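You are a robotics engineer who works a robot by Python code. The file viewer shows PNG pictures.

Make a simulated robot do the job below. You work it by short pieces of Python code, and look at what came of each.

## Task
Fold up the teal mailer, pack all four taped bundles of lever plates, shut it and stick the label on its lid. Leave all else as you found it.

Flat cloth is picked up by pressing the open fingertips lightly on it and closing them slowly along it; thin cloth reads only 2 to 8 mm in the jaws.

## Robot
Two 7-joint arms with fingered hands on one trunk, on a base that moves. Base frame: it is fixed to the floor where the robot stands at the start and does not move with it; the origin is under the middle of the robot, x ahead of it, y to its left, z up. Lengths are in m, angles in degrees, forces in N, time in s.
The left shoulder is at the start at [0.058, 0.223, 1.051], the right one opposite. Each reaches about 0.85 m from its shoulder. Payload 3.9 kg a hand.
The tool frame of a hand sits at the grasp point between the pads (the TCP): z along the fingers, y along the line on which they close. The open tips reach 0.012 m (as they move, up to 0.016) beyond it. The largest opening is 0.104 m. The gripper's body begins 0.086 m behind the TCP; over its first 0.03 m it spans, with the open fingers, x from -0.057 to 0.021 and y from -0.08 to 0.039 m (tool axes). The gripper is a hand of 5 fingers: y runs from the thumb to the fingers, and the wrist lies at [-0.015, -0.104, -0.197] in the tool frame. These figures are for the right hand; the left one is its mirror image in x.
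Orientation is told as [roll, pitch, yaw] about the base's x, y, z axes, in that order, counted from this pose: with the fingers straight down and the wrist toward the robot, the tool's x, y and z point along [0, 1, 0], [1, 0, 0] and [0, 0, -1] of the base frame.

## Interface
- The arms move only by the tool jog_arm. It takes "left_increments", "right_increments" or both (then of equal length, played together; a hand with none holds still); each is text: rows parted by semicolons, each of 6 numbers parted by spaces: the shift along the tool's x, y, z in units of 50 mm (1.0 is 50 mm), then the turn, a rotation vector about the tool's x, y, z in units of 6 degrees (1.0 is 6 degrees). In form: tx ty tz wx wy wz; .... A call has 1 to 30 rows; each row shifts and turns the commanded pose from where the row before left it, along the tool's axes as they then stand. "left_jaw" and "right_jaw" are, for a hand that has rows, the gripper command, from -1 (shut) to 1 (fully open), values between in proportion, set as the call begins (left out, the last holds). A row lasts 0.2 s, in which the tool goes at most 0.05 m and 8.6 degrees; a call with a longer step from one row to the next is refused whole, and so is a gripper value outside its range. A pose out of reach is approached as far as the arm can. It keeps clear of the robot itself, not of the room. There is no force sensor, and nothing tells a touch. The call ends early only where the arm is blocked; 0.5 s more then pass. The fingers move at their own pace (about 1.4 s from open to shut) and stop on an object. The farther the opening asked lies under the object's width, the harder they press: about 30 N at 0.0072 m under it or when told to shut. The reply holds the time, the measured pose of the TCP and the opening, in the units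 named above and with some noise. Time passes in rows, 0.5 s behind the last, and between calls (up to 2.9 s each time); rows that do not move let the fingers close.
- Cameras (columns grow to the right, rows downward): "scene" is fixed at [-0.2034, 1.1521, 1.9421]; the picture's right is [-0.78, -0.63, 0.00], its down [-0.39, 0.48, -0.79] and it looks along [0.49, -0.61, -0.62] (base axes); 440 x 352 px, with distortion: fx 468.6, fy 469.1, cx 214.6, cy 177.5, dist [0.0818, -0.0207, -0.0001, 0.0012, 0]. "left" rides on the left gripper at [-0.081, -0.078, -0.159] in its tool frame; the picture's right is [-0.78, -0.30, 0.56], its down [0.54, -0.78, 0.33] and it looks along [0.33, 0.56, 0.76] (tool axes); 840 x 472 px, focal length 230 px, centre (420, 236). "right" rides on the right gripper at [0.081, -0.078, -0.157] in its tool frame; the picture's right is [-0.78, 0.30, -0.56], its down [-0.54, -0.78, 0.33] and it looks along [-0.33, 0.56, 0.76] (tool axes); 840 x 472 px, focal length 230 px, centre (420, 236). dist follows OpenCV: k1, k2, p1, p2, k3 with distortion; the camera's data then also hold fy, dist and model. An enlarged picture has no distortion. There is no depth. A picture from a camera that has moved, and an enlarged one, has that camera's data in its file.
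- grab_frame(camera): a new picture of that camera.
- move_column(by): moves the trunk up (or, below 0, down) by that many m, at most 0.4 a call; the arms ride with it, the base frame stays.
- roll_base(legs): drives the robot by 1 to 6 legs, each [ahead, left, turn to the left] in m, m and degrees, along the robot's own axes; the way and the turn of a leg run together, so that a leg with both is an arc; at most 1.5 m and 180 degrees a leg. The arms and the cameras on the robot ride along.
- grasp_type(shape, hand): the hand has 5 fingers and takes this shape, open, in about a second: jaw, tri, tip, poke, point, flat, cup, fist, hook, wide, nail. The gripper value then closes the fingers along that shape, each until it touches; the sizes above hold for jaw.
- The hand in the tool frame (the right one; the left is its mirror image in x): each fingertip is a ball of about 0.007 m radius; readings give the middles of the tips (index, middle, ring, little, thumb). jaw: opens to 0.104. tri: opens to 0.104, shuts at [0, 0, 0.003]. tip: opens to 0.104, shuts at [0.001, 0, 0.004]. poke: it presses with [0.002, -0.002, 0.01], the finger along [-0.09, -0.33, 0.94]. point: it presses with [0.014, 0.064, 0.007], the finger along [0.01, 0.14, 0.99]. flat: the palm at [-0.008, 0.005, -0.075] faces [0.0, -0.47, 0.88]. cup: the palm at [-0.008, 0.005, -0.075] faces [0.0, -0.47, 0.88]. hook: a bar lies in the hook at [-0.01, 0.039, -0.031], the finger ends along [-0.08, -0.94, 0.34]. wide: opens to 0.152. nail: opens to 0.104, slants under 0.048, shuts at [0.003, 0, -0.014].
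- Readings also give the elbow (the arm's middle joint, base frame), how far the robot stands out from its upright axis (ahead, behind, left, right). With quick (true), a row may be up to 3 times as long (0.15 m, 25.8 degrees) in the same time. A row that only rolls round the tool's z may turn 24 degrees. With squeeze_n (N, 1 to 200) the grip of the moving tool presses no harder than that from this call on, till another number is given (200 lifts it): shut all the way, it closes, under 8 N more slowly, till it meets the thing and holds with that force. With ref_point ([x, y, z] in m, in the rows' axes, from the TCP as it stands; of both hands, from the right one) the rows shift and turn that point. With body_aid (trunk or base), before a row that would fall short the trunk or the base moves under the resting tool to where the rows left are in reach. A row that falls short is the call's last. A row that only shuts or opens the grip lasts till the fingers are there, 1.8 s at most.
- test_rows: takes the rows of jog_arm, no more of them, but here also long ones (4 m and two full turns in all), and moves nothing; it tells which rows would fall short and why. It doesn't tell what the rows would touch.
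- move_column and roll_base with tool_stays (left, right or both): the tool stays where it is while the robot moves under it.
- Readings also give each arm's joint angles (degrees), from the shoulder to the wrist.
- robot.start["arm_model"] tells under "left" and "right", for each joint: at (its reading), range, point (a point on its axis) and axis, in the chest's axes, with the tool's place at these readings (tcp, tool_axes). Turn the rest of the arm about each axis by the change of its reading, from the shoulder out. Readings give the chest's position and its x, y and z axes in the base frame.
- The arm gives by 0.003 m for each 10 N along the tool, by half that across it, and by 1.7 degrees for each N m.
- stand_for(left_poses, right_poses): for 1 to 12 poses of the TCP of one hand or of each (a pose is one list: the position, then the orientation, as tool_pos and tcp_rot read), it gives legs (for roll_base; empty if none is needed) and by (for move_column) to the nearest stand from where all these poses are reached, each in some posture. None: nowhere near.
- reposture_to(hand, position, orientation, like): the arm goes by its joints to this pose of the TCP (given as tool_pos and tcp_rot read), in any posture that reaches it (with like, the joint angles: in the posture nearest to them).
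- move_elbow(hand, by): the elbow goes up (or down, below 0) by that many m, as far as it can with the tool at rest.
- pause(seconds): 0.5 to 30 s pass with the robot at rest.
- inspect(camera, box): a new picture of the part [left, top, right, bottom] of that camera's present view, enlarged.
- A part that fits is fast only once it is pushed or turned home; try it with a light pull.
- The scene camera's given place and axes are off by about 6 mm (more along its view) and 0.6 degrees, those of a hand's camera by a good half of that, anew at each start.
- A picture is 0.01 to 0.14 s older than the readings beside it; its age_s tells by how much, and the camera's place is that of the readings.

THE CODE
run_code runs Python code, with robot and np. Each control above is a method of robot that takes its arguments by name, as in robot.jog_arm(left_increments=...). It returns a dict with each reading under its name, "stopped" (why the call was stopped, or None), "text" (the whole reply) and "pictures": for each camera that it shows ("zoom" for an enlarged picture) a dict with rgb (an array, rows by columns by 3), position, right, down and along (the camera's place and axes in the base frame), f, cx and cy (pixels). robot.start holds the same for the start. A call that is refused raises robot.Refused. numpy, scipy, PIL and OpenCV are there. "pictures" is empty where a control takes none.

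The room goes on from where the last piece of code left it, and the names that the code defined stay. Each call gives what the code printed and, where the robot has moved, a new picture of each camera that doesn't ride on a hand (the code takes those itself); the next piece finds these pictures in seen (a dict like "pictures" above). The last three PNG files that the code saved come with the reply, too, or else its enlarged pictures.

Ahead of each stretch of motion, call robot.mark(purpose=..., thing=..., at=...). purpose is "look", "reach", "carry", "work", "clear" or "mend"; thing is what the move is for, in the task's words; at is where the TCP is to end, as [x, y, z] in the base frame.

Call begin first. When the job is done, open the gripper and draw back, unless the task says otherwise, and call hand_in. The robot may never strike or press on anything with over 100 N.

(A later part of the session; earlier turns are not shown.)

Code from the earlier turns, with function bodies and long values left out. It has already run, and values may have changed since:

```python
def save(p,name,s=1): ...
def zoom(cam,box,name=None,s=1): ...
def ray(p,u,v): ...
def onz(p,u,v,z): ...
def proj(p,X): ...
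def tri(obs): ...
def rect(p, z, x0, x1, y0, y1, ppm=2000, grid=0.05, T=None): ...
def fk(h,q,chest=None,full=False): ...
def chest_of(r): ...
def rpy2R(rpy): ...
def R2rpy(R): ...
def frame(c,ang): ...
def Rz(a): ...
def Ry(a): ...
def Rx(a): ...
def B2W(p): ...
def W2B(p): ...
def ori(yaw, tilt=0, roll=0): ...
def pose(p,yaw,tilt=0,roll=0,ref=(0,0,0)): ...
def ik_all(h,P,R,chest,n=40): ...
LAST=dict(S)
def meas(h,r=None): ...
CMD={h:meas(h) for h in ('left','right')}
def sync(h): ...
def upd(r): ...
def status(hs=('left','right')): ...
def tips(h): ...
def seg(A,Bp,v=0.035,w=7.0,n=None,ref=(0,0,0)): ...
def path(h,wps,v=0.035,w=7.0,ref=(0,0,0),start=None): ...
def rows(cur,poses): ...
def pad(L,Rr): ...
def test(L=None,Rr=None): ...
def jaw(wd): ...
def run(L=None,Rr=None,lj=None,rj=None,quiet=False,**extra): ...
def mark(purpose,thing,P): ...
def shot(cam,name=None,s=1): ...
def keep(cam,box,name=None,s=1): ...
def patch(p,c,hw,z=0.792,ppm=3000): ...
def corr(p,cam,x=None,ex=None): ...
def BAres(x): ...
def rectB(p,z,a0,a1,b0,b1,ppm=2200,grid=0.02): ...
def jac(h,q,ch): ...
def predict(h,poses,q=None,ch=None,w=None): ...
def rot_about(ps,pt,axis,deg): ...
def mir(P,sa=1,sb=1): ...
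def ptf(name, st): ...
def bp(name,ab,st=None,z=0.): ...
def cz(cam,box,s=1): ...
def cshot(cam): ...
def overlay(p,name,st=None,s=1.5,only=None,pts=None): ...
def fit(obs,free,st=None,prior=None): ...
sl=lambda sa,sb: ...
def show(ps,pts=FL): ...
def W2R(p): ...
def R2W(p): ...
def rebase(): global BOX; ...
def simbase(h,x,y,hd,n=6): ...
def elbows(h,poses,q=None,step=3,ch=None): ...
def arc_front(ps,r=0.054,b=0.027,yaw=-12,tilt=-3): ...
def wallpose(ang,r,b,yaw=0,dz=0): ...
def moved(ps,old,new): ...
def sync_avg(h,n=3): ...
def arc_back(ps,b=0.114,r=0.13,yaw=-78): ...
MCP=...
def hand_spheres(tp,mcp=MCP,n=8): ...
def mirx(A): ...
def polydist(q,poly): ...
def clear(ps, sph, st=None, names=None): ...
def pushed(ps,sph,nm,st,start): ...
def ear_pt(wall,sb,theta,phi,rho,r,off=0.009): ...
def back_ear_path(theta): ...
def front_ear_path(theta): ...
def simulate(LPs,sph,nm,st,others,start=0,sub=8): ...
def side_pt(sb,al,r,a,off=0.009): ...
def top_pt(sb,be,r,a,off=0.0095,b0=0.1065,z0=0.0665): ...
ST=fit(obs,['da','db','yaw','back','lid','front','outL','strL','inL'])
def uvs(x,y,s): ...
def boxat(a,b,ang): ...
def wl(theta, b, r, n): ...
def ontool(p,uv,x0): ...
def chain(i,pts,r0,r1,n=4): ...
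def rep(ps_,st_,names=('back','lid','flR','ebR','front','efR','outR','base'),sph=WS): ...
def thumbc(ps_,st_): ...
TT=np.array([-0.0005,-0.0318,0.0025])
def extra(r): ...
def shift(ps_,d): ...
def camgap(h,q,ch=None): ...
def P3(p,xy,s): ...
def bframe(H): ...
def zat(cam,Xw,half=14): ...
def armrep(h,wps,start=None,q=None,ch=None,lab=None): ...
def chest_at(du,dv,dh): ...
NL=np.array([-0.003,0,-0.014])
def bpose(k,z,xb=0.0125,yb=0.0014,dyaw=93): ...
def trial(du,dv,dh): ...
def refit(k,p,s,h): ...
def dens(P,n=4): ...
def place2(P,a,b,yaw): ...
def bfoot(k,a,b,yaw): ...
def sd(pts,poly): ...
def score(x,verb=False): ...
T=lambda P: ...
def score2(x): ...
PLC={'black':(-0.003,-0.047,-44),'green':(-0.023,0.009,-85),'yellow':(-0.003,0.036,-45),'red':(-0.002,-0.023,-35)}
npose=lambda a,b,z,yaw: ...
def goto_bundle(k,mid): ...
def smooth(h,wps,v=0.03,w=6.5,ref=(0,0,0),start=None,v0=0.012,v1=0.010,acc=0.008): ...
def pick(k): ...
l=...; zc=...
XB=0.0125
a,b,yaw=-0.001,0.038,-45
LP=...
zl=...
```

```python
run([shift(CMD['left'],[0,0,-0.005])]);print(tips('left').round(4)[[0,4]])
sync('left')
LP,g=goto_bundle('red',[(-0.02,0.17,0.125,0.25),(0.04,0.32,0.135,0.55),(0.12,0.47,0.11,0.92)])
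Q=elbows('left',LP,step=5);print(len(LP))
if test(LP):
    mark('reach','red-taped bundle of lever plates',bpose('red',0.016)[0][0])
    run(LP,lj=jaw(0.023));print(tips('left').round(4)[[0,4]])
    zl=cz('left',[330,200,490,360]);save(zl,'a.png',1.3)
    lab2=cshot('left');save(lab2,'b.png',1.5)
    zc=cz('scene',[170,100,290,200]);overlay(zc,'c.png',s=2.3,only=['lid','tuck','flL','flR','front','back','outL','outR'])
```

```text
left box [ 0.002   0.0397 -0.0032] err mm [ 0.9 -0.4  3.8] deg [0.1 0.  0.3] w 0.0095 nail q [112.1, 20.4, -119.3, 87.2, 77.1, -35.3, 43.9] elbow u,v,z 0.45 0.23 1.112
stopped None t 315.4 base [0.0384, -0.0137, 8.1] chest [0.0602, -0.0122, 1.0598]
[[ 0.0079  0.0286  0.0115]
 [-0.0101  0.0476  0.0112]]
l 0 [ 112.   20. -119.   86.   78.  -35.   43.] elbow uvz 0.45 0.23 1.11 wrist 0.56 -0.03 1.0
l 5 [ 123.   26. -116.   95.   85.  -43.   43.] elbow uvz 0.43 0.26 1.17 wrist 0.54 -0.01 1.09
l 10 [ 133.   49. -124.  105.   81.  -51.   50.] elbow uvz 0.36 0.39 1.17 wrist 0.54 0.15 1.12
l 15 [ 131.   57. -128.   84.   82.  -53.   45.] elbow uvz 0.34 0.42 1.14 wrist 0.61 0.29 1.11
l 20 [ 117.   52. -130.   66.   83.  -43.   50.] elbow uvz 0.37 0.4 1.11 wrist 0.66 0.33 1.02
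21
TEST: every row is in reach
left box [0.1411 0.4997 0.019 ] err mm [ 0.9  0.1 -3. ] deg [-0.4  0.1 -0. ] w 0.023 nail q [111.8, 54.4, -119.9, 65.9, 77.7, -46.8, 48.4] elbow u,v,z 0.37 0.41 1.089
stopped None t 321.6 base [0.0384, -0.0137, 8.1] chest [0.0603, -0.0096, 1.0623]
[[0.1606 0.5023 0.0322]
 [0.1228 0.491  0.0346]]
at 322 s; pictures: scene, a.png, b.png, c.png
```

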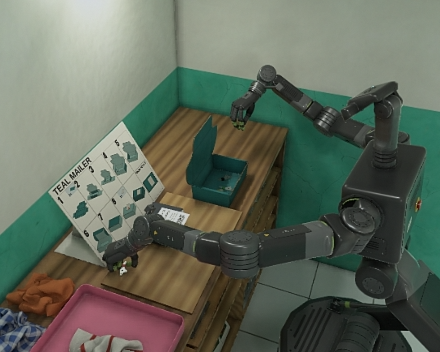

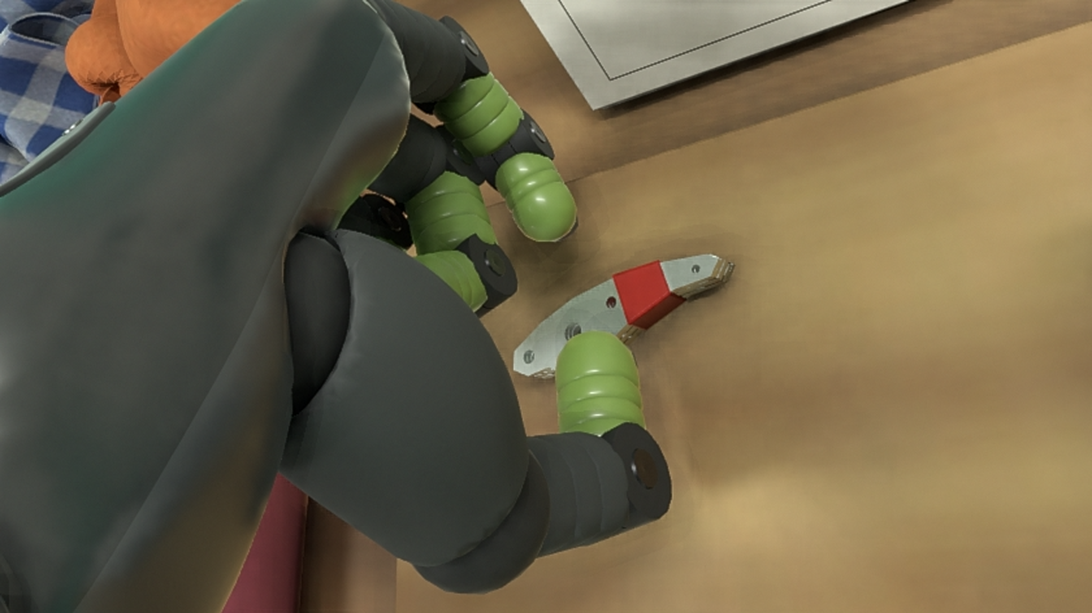

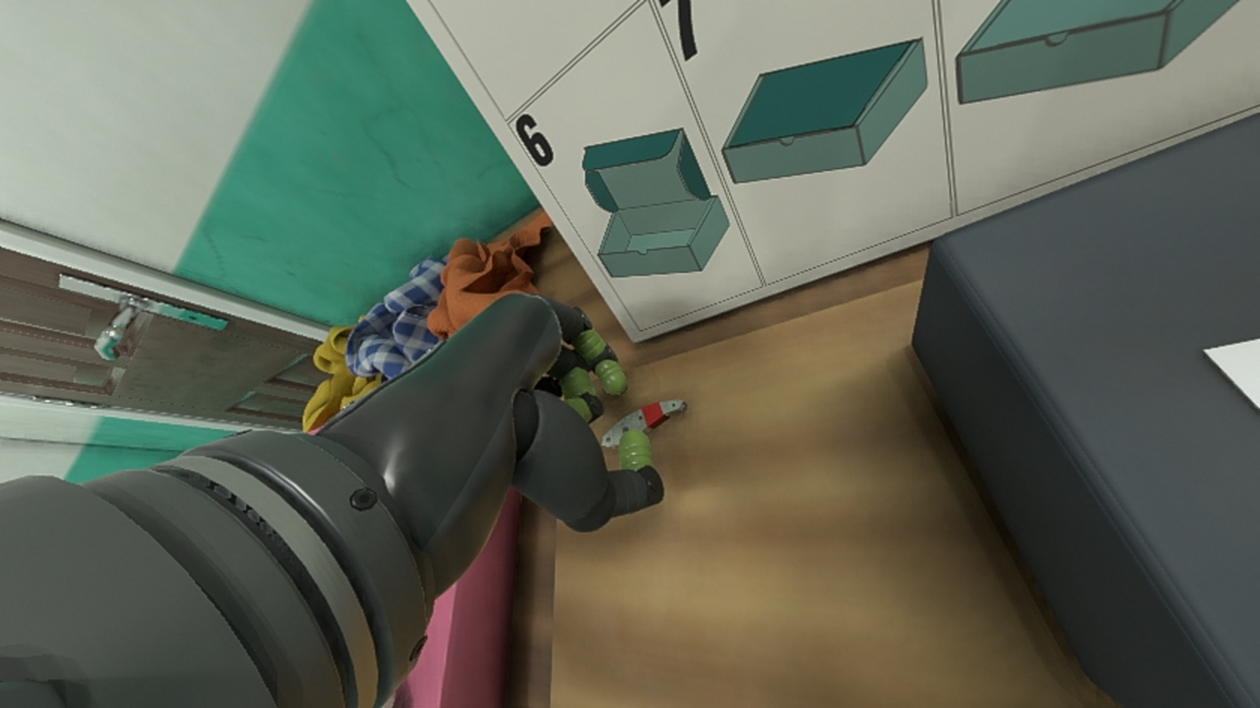

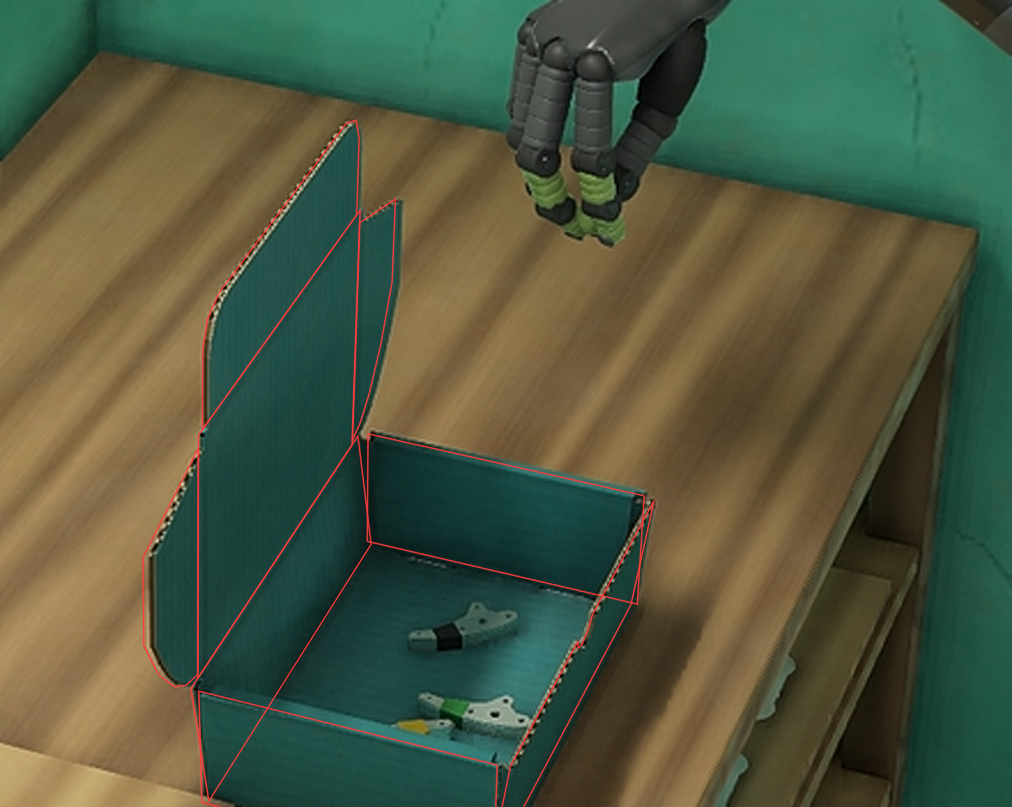

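```python
refit('red',zl,1.3,dict(big=(573,332),mid=(611,301),tip=(696,269),end=(529,357)))
def pick(k,zc_=0.0132):
    sync('left')
    g1,p,yaw=bpose(k,0.025,XB);g2=bpose(k,zc_,XB)[0];print(p,yaw)
    run([g1]+seg(g1,g2,n=2),None);print(tips('left').round(4)[[0,4]])
    run([g2],None,lj=-1,squeeze_n=5,quiet=True);print('w',LAST['left_gripper_width'])
    a,b,y=PLC[k];mark('carry',k+'-taped bundle of lever plates',npose(a,b,0.0125,y)[0])
    run([shift(g2,[0,0,0.008*i]) for i in(1,2,3,4)],None);print(tips('left').round(4)[[0,4]])
    zl=cz('left',[330,200,490,360]);save(zl,'a.png',1.3);return zl
zl=pick('red',0.0122)
```

```text
red moved mm [-0.4 -0.3 -0. ] deg 0.2 scale 1.0
[0.1407 0.4966 0.025 ] 17.016703425556187
left box [0.14   0.4996 0.0018] err mm [0.2 0.1 3.6] deg [ 0.2 -0.  -0.2] w 0.0233 nail q [109.9, 54.3, -120.2, 66.4, 75.3, -45.1, 50.9] elbow u,v,z 0.37 0.4 1.0833
stopped None t 322.4 base [0.0384, -0.0137, 8.1] chest [0.0601, -0.0096, 1.0624]
[[0.1593 0.5024 0.0159]
 [0.1217 0.4907 0.0173]]
w 0.0131
left box [0.1409 0.4991 0.0322] err mm [ 1.1 -0.4  2. ] deg [ 0.2 -0.  -0.3] w 0.0091 nail q [112.6, 54.9, -118.4, 66.9, 76.4, -48.9, 48.3] elbow u,v,z 0.36 0.4 1.0918
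stopped None t 324.5 base [0.0384, -0.0137, 8.1] chest [0.0602, -0.0095, 1.0623]
[[0.1524 0.4977 0.045 ]
 [0.1289 0.4937 0.0475]]
at 324 s; pictures: scene, a.png
```

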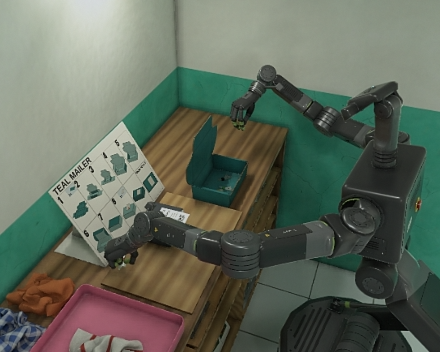

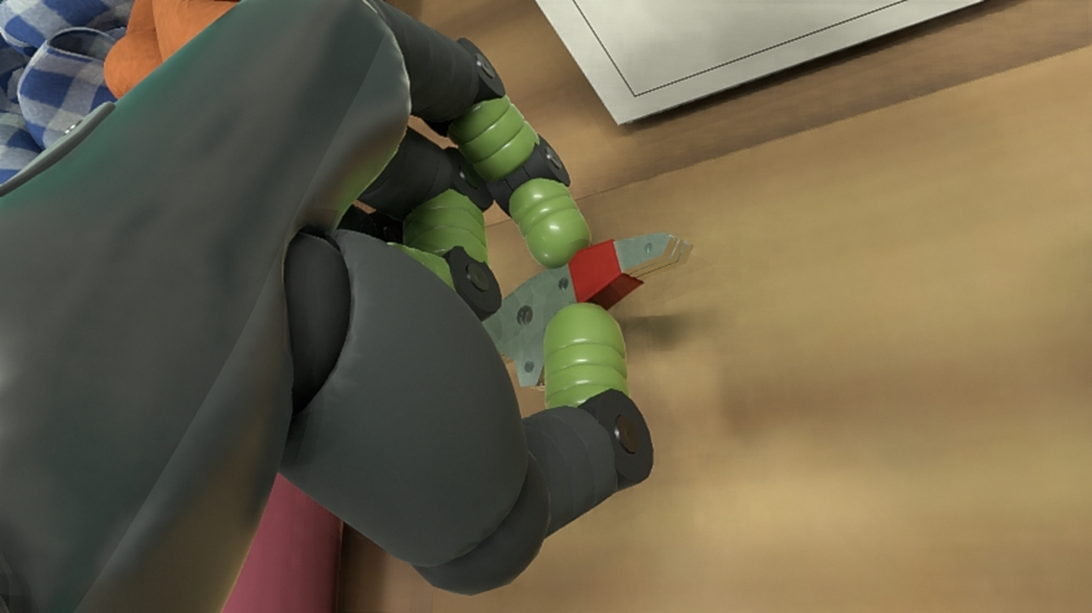

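```python
a,b,yaw=-0.004,-0.0205,-35
LP=smooth('left',[npose(0.135,0.485,0.09,15),npose(0.10,0.42,0.126,5),npose(0.04,0.31,0.135,-10),npose(-0.018,0.17,0.122,-27),npose(-0.013,0.01,0.103,-35),npose(a-0.001,b+0.001,0.07,yaw),npose(a,b,0.0092,yaw)],v=0.036,ref=NL,v1=0.006,acc=0.007)
print(len(LP))
if test(LP):
    run(LP);print(tips('left').round(4)[[0,4]])
    zl=cz('left',[300,170,520,390]);save(zl,'a.png',1.3)
    zr=cz('right',[280,110,480,300]);save(zr,'b.png',1.3)
    zlab=cz('scene',[140,195,200,243]);save(zlab,'c.png',2.3)
```

```text
23
TEST: every row is in reach
left box [-0.0017 -0.0199  0.    ] err mm [ 0.6 -1.8  4.8] deg [-0.4 -0.9 -0.1] w 0.0113 nail q [108.9, 10.9, -114.0, 81.3, 68.4, -45.1, 60.6] elbow u,v,z 0.45 0.17 1.0987
stopped None t 329.6 base [0.0384, -0.0137, 8.1] chest [0.0591, -0.0107, 1.0574]
[[ 0.0034 -0.0294  0.0159]
 [-0.0148 -0.0152  0.0149]]
at 330 s; pictures: scene, a.png, b.png, c.png
```

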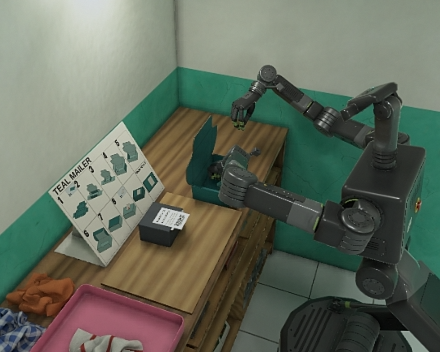

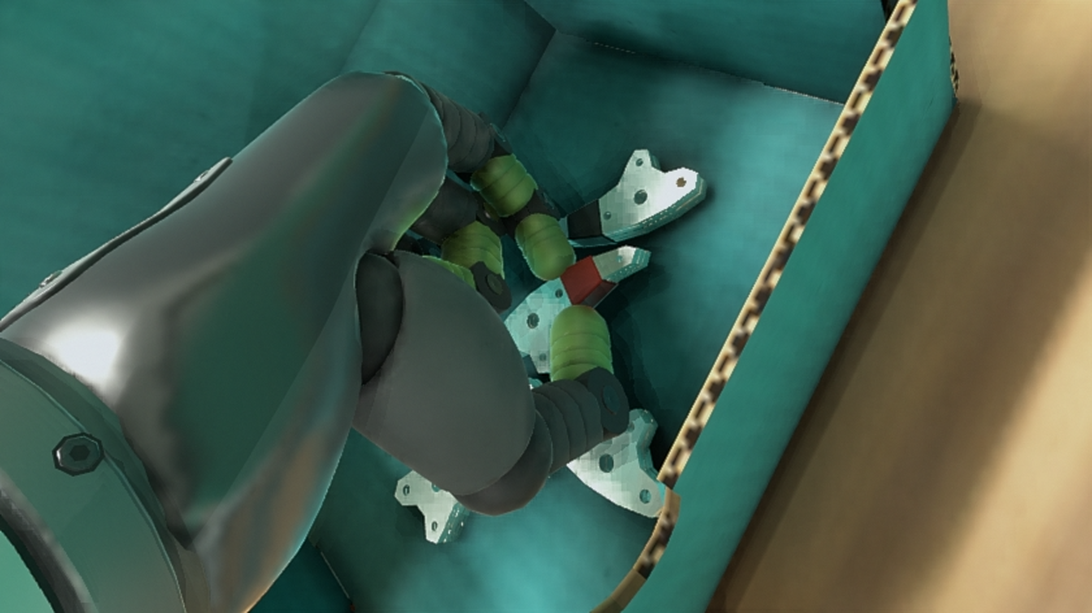

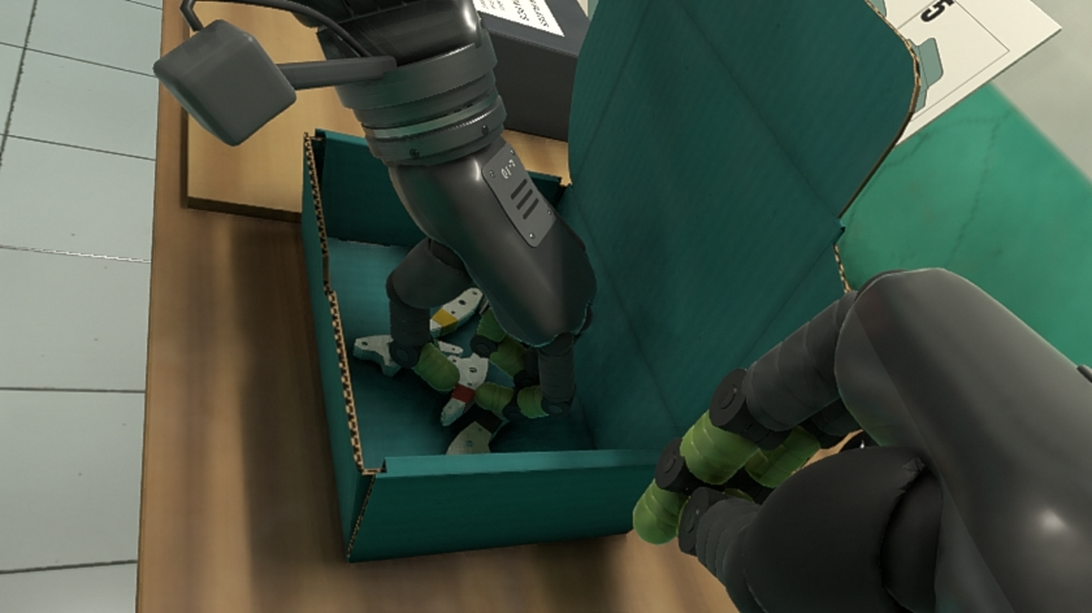

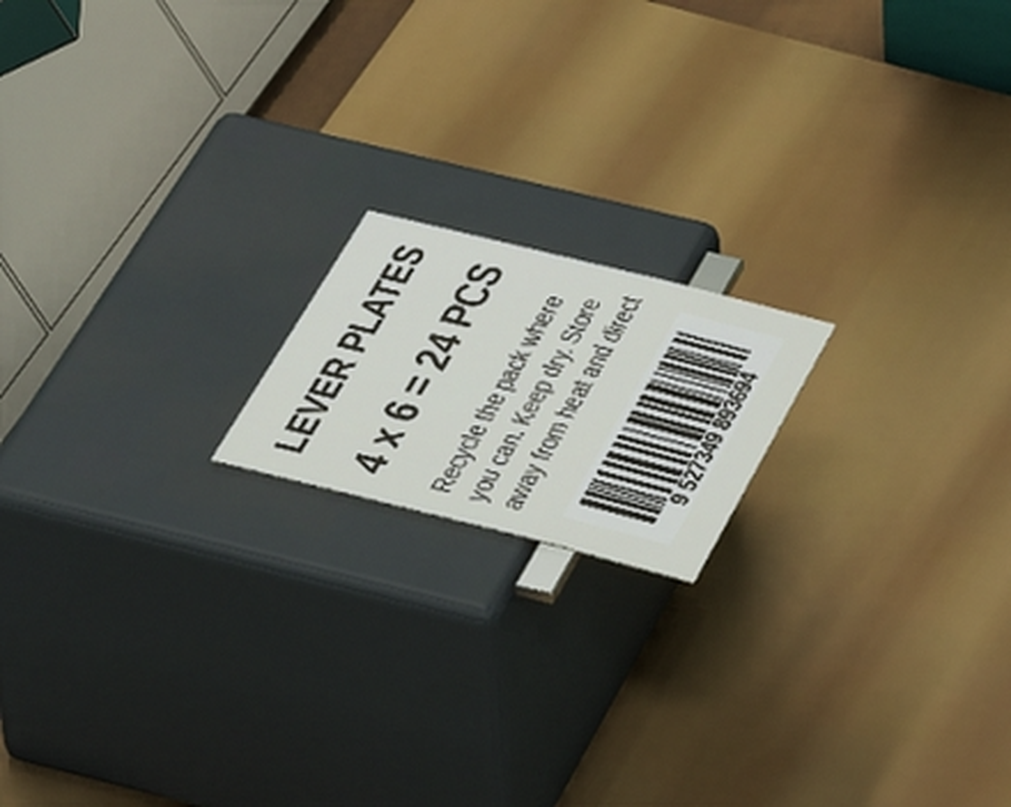

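```python
print(robot.start['arm_model']['left']['range'])
print(np.round(bp('lid',[(0.1345,0),(0.27,0)]),4),np.round(bp('tuck',[(0.3295,0)],dict(ST,tuck=-2)),4))
def trial(du,dv,dh,tb=0.045):
    ch=chest_at(du,dv,dh);print('--- stand',du,dv,dh)
    ch0=chest_of(LAST)
    ap,Q=armrep('left',[pose([-0.02,0.0,0.11],-30,3),pose([0.0,tb,0.29],-5,12)])
    q=Q[-1];st=tuple(fk('left',q,ch,True)[:2]);yaw,tl,rl=45,25,25
    w=[pose([0.073,tb,0.247],0,20),pose([0.05,tb,0.24],0,42),pose([0.028,tb,0.20],0,58),pose([0.0,tb+0.03,0.26],0,50),pose([0.03,0.20,0.22],-25,30,-12,TT),pose([0.095,0.165,0.165],-yaw,tl,-rl,TT),pose([0.04,0.098,0.16],-yaw,tl,-rl,TT),pose([-0.025,0.098,0.10],-yaw,tl,-rl,TT)]
    armrep('left',w,st,q,ch,lab='tuck0 tuck1 tuck2 off round behind flap low'.split())
trial(0.07,0,0)
```

```text
[[-66.0, 170.0], [-23.0, 147.0], [-147.0, 147.0], [2.0, 144.0], [-164.0, 164.0], [-115.0, 115.0], [-172.0, 172.0]]
[[0.0756 0.     0.0658]
 [0.0722 0.     0.2013]] [[0.0727 0.     0.2608]]
--- stand 0.07 0 0
l 0 [ 121.   16. -109.   91.   74.  -55.   65.] err 0 elb [0.44 0.21 1.16] wr [ 0.51 -0.08  1.1 ] cam 0.107
l 1 [ 138.   15. -105.   85.   80.  -75.   77.] err 0 elb [0.39 0.21 1.25] wr [ 0.48 -0.08  1.26] cam 0.107
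l tuck0 [ 138.   13. -111.   94.   68.  -75.   94.] err 0 elb [0.46 0.2  1.25] wr [ 0.53 -0.09  1.2 ] cam 0.107
l tuck1 [ 140.    9. -119.  111.   45.  -86.  119.] err 0 elb [0.45 0.18 1.25] wr [ 0.46 -0.09  1.12] cam 0.107
l tuck2 [ 134.   -0. -128.  117.   31. -104.  136.] err 0 elb [0.47 0.12 1.23] wr [ 0.43 -0.09  1.02] cam 0.107
l off [ 145.   10. -119.  125.   42.  -97.  127.] err 0 elb [0.44 0.19 1.28] wr [ 0.41 -0.06  1.11] cam 0.107
l round [ 155.   53. -138.  120.   49.  -25.   86.] err 0 elb [0.37 0.42 1.21] wr [0.53 0.17 1.15] cam 0.107
l behind [ 143.   25. -164.   85.   58.   38.   90.] err 0 elb [0.44 0.28 1.24] wr [0.69 0.18 1.09] cam 0.105
l flap [ 145.   26. -153.   98.   68.   22.   79.] err 0 elb [0.44 0.28 1.25] wr [0.63 0.12 1.09] cam 0.107
l low [ 118.   49. -118.  114.   64.   -8.   58.] err 0 elb [0.45 0.38 1.11] wr [0.57 0.12 1.03] cam 0.107
at 330 s; pictures: none, as the robot has not moved
```

```python
TO_=np.array([[-0.006,0.059,0.003],[0.011,0.059,0.004],[0.028,0.06,0],[0.043,0.057,-0.019],[0,-0.06,0.002]]);TS_=np.array([[-0.006,0.007,0.004],[0.011,0.007,0.004],[0.027,0.008,0],[0.042,0.01,-0.012],[0,-0.008,0.003]])
def jtips(h,w):
    t=TS_+(TO_-TS_)*w/0.104;return t*([1,1,1] if h=='left' else [-1,1,1])
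def jsph(h,w,tp=None):
    m=np.array([1,1,1] if h=='left' else [-1,1,1]);t=jtips('left',w) if tp is None else np.array(tp)*m;out=[]
    def poly(i,P,Rr,n=3):
        for k in range(len(P)-1):
            for s_ in np.linspace(0,1,n,endpoint=False): out.append((i,(P[k]+(P[k+1]-P[k])*s_)*m,Rr[k]+(Rr[k+1]-Rr[k])*s_))
        out.append((i,P[-1]*m,Rr[-1]))
    for i in range(4):
        c=MCP[i]-t[i];nn=np.array([0,-c[2],c[1]]);nn/=np.linalg.norm(nn)
        poly(i,[t[i],t[i]+0.2*c+0.009*nn,t[i]+0.48*c+0.016*nn,MCP[i]],[0.007,0.008,0.009,0.011])
    poly(4,[t[4],np.array([-0.003,t[4][1]*0.9-0.014,-0.024]),np.array([-0.009,t[4][1]*0.5-0.026,-0.056]),np.array([-0.012,-0.03,-0.092])],[0.0075,0.009,0.014,0.016])
    for x in(-0.005,0.018,0.04):
        for y,z in((0.015,-0.095),(-0.005,-0.105),(-0.03,-0.125)): out.append((5,np.array([x,y,z])*m,0.019))
    for s_ in(0,0.5,1): out.append((6,np.array([0.015,-0.06-0.044*s_,-0.15-0.047*s_])*m,0.04))
    out.append((7,np.array([-0.081,-0.078,-0.158])*m,0.025))
    return out
ST.update(tuck=-2.)
ALL=('back','lid','tuck','flL','flR','front','outL','outR','strL','strR','base')
Rnow=meas('right')
for da in(0,0.035,0.05,0.07,0.085): rep(shift(Rnow,[da,0,0]),ST,ALL,jsph('right',0))
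up=pose([0.002,0.04,0.288],-3,14)
for da in(0,0.035,0.07): rep(shift(up,[da,0,0]),ST,ALL,jsph('left',0.104))
```

```text
zmin 0.147 {}
zmin 0.147 {}
zmin 0.147 {}
zmin 0.147 {}
zmin 0.147 {}
zmin 0.264 {}
zmin 0.264 {}
zmin 0.264 {}
at 330 s; pictures: none, as the robot has not moved
```

```python
sync('left');c=shift(CMD['left'],[0,0,0.001])
LP=[c,c]+smooth('left',[npose(-0.006,-0.02,0.06,-35),npose(-0.014,-0.005,0.125,-32),up],v=0.04,w=7.5,ref=NL,start=c,v0=0.012,v1=0.015,acc=0.01)
if test(LP):
    mark('reach','tuck flap of the teal mailer',pose([0.0727,0.04,0.247],0,15)[0])
    run(LP,lj=jaw(0.021))
    zin=cz('left',[330,130,600,400]);save(zin,'a.png',1.3)
    r=robot.grasp_type(shape='jaw',hand='left');upd(r);status(['left'])
    zr=cshot('right');save(zr,'b.png',1.5)
```

```text
TEST: every row is in reach
left box [0.0036 0.0383 0.2809] err mm [ 1.6 -1.7 -7.1] deg [0.7 0.8 0.1] w 0.0209 nail q [138.6, 13.3, -107.5, 86.2, 78.7, -75.3, 80.7] elbow u,v,z 0.39 0.2 1.2555
stopped None t 333.2 base [0.0384, -0.0137, 8.1] chest [0.061, -0.0126, 1.0607]
left box [0.0037 0.0383 0.281 ] err mm [ 1.7 -1.7 -7. ] deg [0.7 0.8 0.1] w 0.0939 jaw q [138.6, 13.3, -107.5, 86.1, 78.8, -75.3, 80.6] elbow u,v,z 0.39 0.2 1.2555
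stopped None t 334.1 base [0.0384, -0.0137, 8.1] chest [0.061, -0.0127, 1.0607]
at 334 s; pictures: scene, a.png, b.png
```

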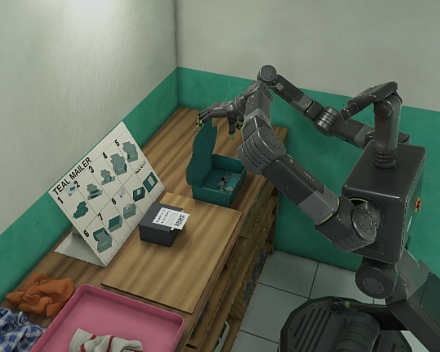

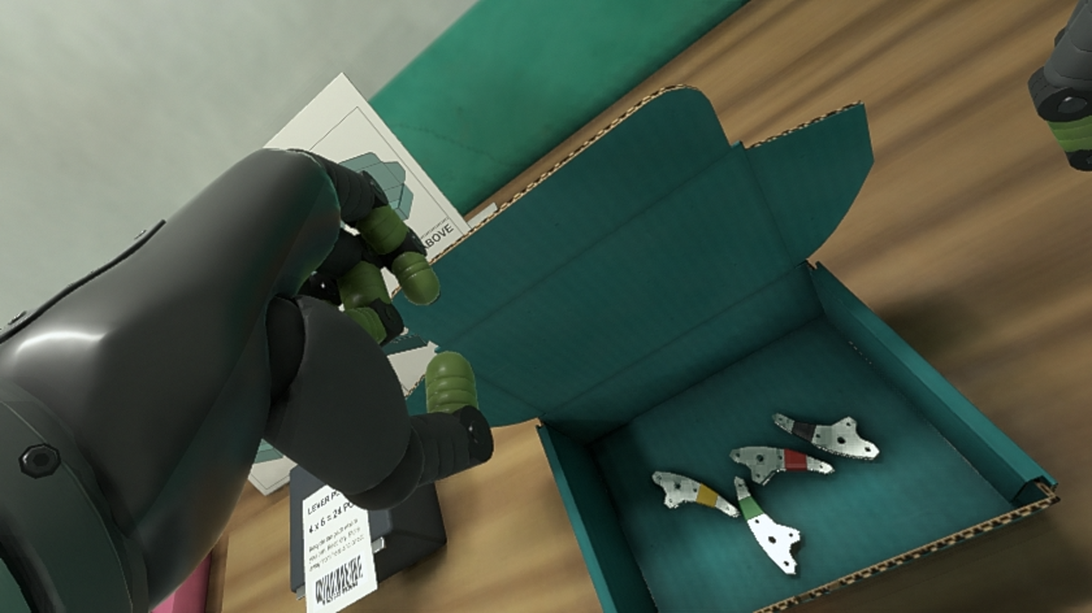

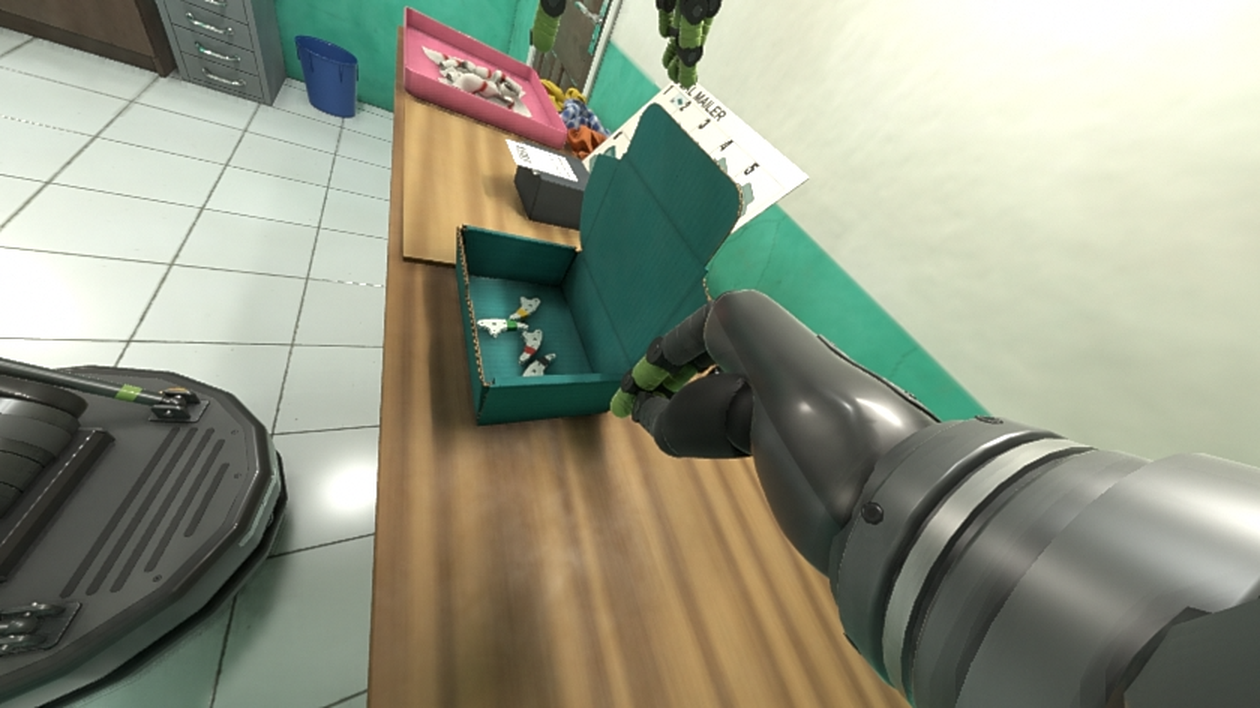

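```python
print(tips('left').round(3))
r=robot.roll_base(legs=[[0.069,0.0115,0]]);upd(r);sync('left');sync('right');status()
print(tips('left').round(3))
zc=cz('scene',[170,90,290,200]);overlay(zc,'c.png',s=2.3,only=['lid','tuck','flL','flR','front','back','outL','outR'])
r=cshot('right'); overlay(r,'b.png',s=1.5,only=['lid','tuck','flL','flR','front','back','outL','outR'])
l=cshot('left'); overlay(l,'a.png',s=1.5,only=['lid','tuck','flL','flR','front','back','outL','outR'])
```

```text
[[ 0.059  0.03   0.291]
 [ 0.056  0.046  0.29 ]
 [ 0.057  0.063  0.292]
 [ 0.049  0.078  0.306]
 [-0.052  0.041  0.265]]
left box [0.071  0.0381 0.2806] err mm [0. 0. 0.] deg [0. 0. 0.] w 0.1027 jaw q [138.6, 13.3, -107.4, 86.2, 78.8, -75.4, 80.7] elbow u,v,z 0.45 0.2 1.2541
right box [ 0.0477 -0.1957  0.1607] err mm [0. 0. 0.] deg [0. 0. 0.] w 0.0 jaw q [81.6, 33.4, -32.2, 58.7, 97.1, -93.0, -42.0] elbow u,v,z 0.36 -0.47 0.9833
stopped None t 336.0 base [0.1073, 0.0058, 8.3] chest [0.1252, 0.0088, 1.059]
[[0.125 0.029 0.29 ]
 [0.13  0.046 0.291]
 [0.131 0.061 0.294]
 [0.124 0.078 0.313]
 [0.014 0.042 0.265]]
at 336 s; pictures: scene, c.png, b.png, a.png
```

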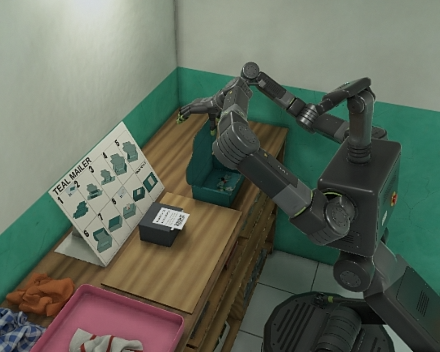

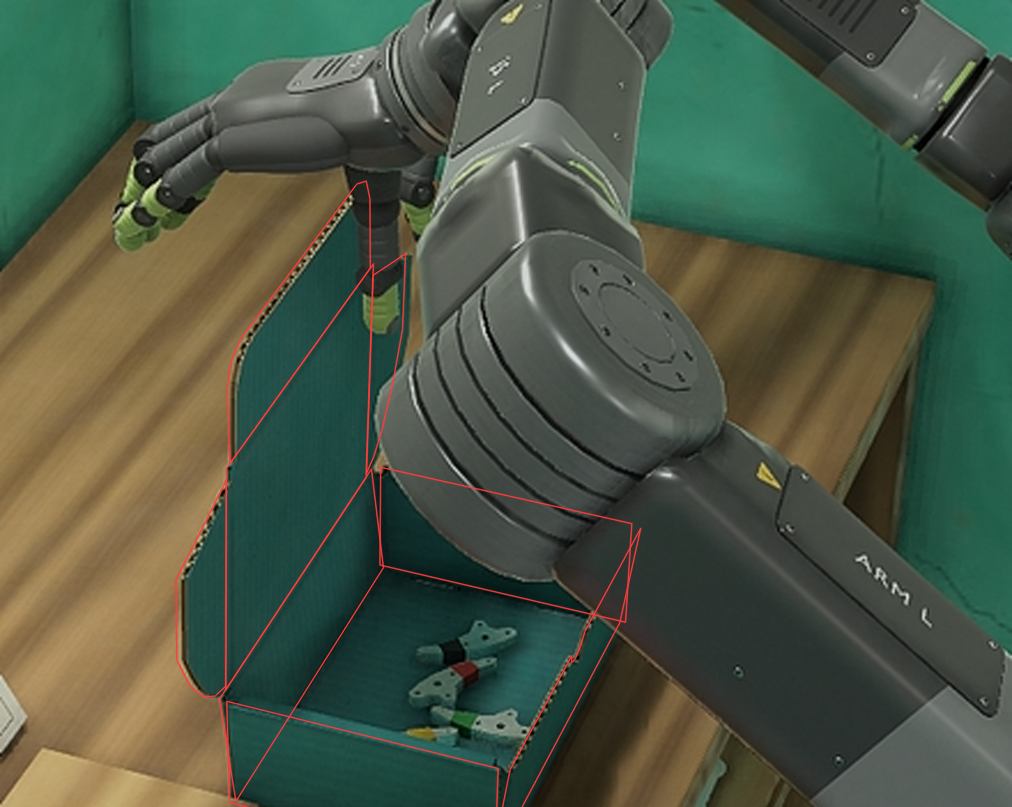

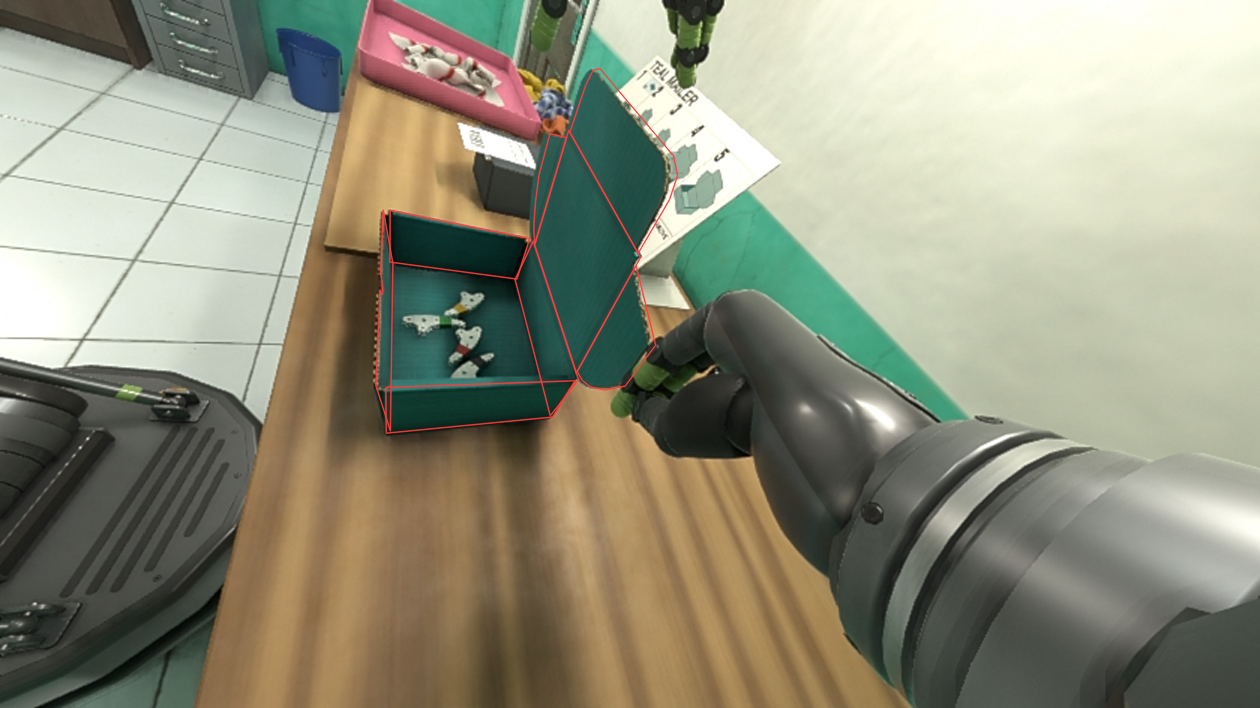

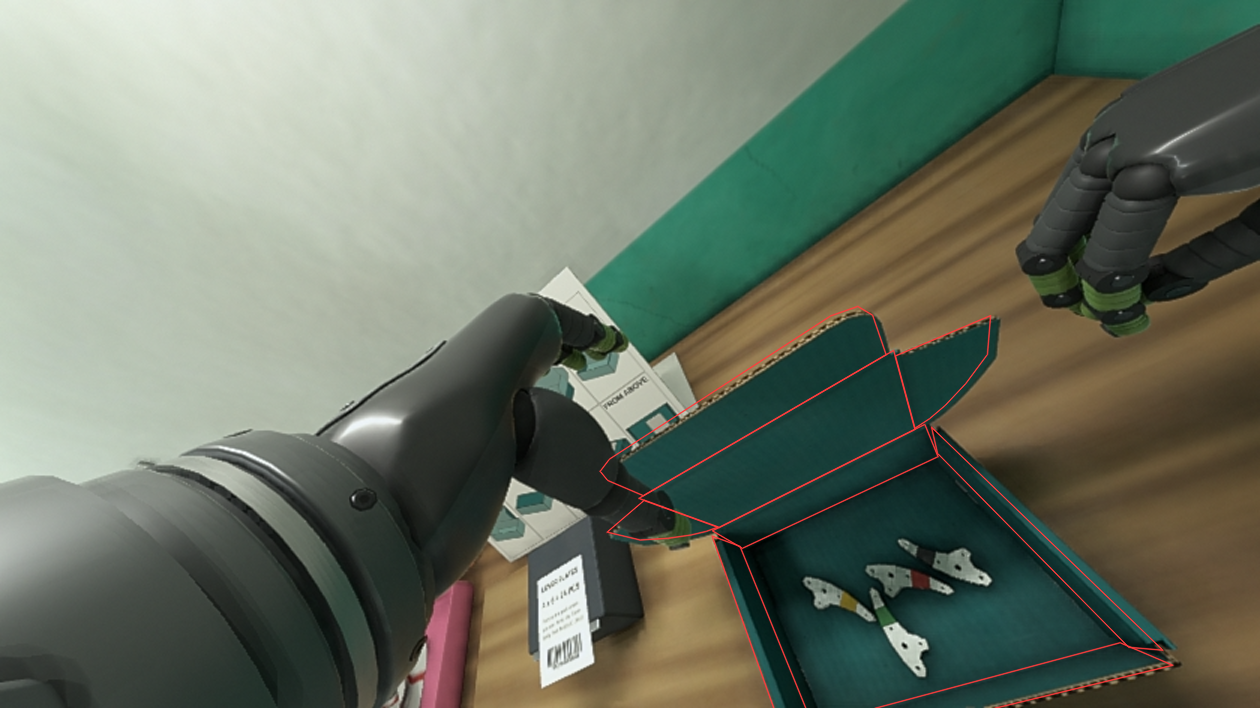

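```python
lab3,lab4=l,r
WJ=0.056;THr=jtips('right',WJ)[4];THl=jtips('left',WJ)[4];IXr=jtips('right',WJ)[0];IXl=jtips('left',WJ)[0]
FO_=(45,25,25)
def tp(h,p,o=None):
    y,t,r_=o or FO_;s=1 if h=='right' else -1
    return pose(p,s*y,t,s*r_,THr if h=='right' else THl)
RP=smooth('right',[tp('right',[0.075,-0.20,0.158],(50,20,18)),tp('right',[0.096,-0.172,0.158]),tp('right',[0.091,-0.143,0.158])],v=0.02,w=5,ref=THr,v1=0.008)
for i,p_ in enumerate(RP): rep(p_,ST,ALL,jsph('right',min(WJ,0.015*i)))
Q=elbows('right',RP,step=2);print([camgap('right',q) for q in Q])
t0=pose([0.0722,0.04,0.2445],0,17)
LP=seg(CMD['left'],t0,n=len(RP))
for w in(0.06,0.03,0.02): rep(t0,ST,ALL,jsph('left',w))
test(LP,RP)
# flap fold by the right thumb
def flap_pt(h,phi,r_,s=0.092,st=None):
    st=dict(st or ST);nm='flR' if h=='right' else 'flL';st[nm]=phi;sg=-1 if h=='right' else 1
    return bp(nm,(0.1345+s,sg*(0.0975+r_)),st,z=-0.0085)
print(flap_pt('right',0,0.045),flap_pt('right',90,0.035))
FP=[tp('right',flap_pt('right',ph,0.045-0.012*ph/107)) for ph in np.linspace(0,107,9)]
simulate([RP[-1]]+FP,jsph('right',WJ),'flR',dict(ST,tuck=85),('lid','tuck','back','outR','strR'),start=-2)
```

```text
zmin 0.151 {}
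zmin 0.153 {'flR': (np.float64(10.0), 0, -1)}
zmin 0.154 {}
zmin 0.152 {}
zmin 0.151 {}
zmin 0.151 {}
zmin 0.151 {'flR': (np.float64(5.5), 4, -1)}
zmin 0.151 {'flR': (np.float64(-0.2), 4, -1)}
r 0 [ 83.  31. -32.  54.  97. -93. -43.] elbow uvz 0.37 -0.46 0.99 wrist 0.64 -0.5 1.12
r 2 [ 88.  26. -33.  41.  97. -92. -46.] elbow uvz 0.39 -0.43 1.01 wrist 0.67 -0.5 1.11
r 4 [ 91.  20. -31.  29.  98. -89. -48.] elbow uvz 0.41 -0.41 1.02 wrist 0.69 -0.49 1.09
r 6 [ 87.  20. -30.  37.  99. -86. -42.] elbow uvz 0.41 -0.41 1.0 wrist 0.69 -0.46 1.09
r 7 [ 86.  21. -30.  40.  99. -85. -40.] elbow uvz 0.41 -0.41 1.0 wrist 0.69 -0.46 1.09
[0.081, 0.08, 0.079, 0.079, 0.079, 0.083, 0.087, 0.089]
zmin 0.224 {}
zmin 0.228 {'tuck': (np.float64(9.7), 3, -1)}
zmin 0.229 {'tuck': (np.float64(5.2), 3, -1)}
TEST: every row is in reach
[ 0.0818 -0.1425  0.158 ] [ 0.0395 -0.1048  0.1569]
flR -2 finger 4 side -1.0 gap 0.1 at [ 0.239 -0.157] | zmin 0.151 {}
flR 8 finger 4 side -1.0 gap 0.6 at [ 0.239 -0.155] | zmin 0.150 {}
flR 18 finger 4 side -1.0 gap 0.3 at [ 0.239 -0.155] | zmin 0.150 {}
flR 29 finger 4 side -1.0 gap 0.1 at [ 0.226 -0.139] | zmin 0.150 {}
flR 42 finger 4 side -1.0 gap -0.2 at [ 0.226 -0.138] | zmin 0.150 {}
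flR 56 finger 4 side -1.0 gap 0.2 at [ 0.226 -0.136] | zmin 0.150 {'lid': (6, 0), 'tuck': (9, 0)}
flR 69 finger 4 side -1.0 gap -0.1 at [ 0.226 -0.135] | zmin 0.149 {'lid': (2, 0), 'tuck': (5, 0)}
flR 83 finger 4 side -1.0 gap 0.2 at [ 0.226 -0.133] | zmin 0.149 {'lid': (-1, 0), 'tuck': (2, 0)}
flR 96 finger 4 side -1.0 gap -0.1 at [ 0.226 -0.132] | zmin 0.149 {'lid': (-1, 0), 'tuck': (2, 0)}
flR 110 finger 4 side -1.0 gap 0.2 at [ 0.226 -0.13 ] | zmin 0.149 {'lid': (0, 0), 'tuck': (3, 0)}
at 336 s; pictures: scene
```

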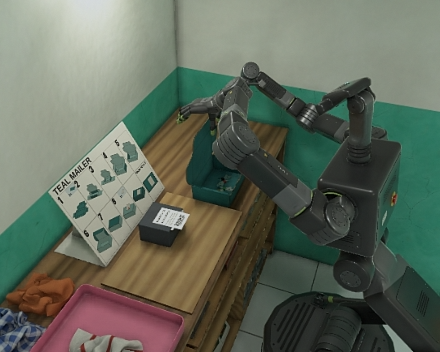

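```python
WJ=0.062;THr=jtips('right',WJ)[4];THl=jtips('left',WJ)[4];IXr=jtips('right',WJ)[0];IXl=jtips('left',WJ)[0]
RP=smooth('right',[tp('right',[0.075,-0.205,0.155],(50,20,18)),tp('right',[0.099,-0.174,0.152]),tp('right',[0.096,-0.144,0.152])],v=0.02,w=5,ref=THr,v1=0.008)
for i,p_ in enumerate(RP): rep(p_,ST,ALL,jsph('right',min(WJ,0.015*i)))
LP=seg(CMD['left'],t0,n=len(RP))
run(LP,RP,lj=jaw(0.016),rj=jaw(WJ),squeeze_n=15)
print(tips('left').round(4));print(tips('right').round(4))
r=cshot('right'); overlay(r,'b.png',s=1.5,only=['lid','tuck','flL','flR'])
l=cshot('left'); overlay(l,'a.png',s=1.5,only=['lid','tuck','flL','flR'])
```

```text
zmin 0.151 {}
zmin 0.152 {'flR': (np.float64(11.5), 0, -1)}
zmin 0.152 {}
zmin 0.150 {}
zmin 0.145 {}
zmin 0.145 {}
zmin 0.145 {'flR': (np.float64(9.8), 4, -1)}
zmin 0.145 {'flR': (np.float64(4.8), 4, -1)}
left box [0.0733 0.0411 0.2443] err mm [ 1.1  1.1 -0.2] deg [-0.3  0.1  0. ] w 0.0168 jaw q [136.6, 13.3, -110.3, 92.4, 71.2, -75.5, 92.0] elbow u,v,z 0.46 0.19 1.2436
right box [ 0.1219 -0.1211  0.1701] err mm [ 0.8 -0.7 -0.4] deg [0.1 0.1 0.1] w 0.0613 jaw q [86.3, 19.3, -29.2, 37.7, 97.6, -85.2, -41.9] elbow u,v,z 0.41 -0.4 1.0013
stopped None t 338.1 base [0.1072, 0.0058, 8.3] chest [0.1254, 0.0089, 1.0596]
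[[0.0844 0.0357 0.2441]
 [0.0875 0.0527 0.2451]
 [0.089  0.0679 0.2487]
 [0.0862 0.0848 0.2609]
 [0.0642 0.0401 0.2406]]
[[ 0.14   -0.0916  0.184 ]
 [ 0.1539 -0.1003  0.1789]
 [ 0.1678 -0.1102  0.1755]
 [ 0.182  -0.1234  0.1808]
 [ 0.0977 -0.1438  0.1512]]
at 338 s; pictures: scene, b.png, a.png
```

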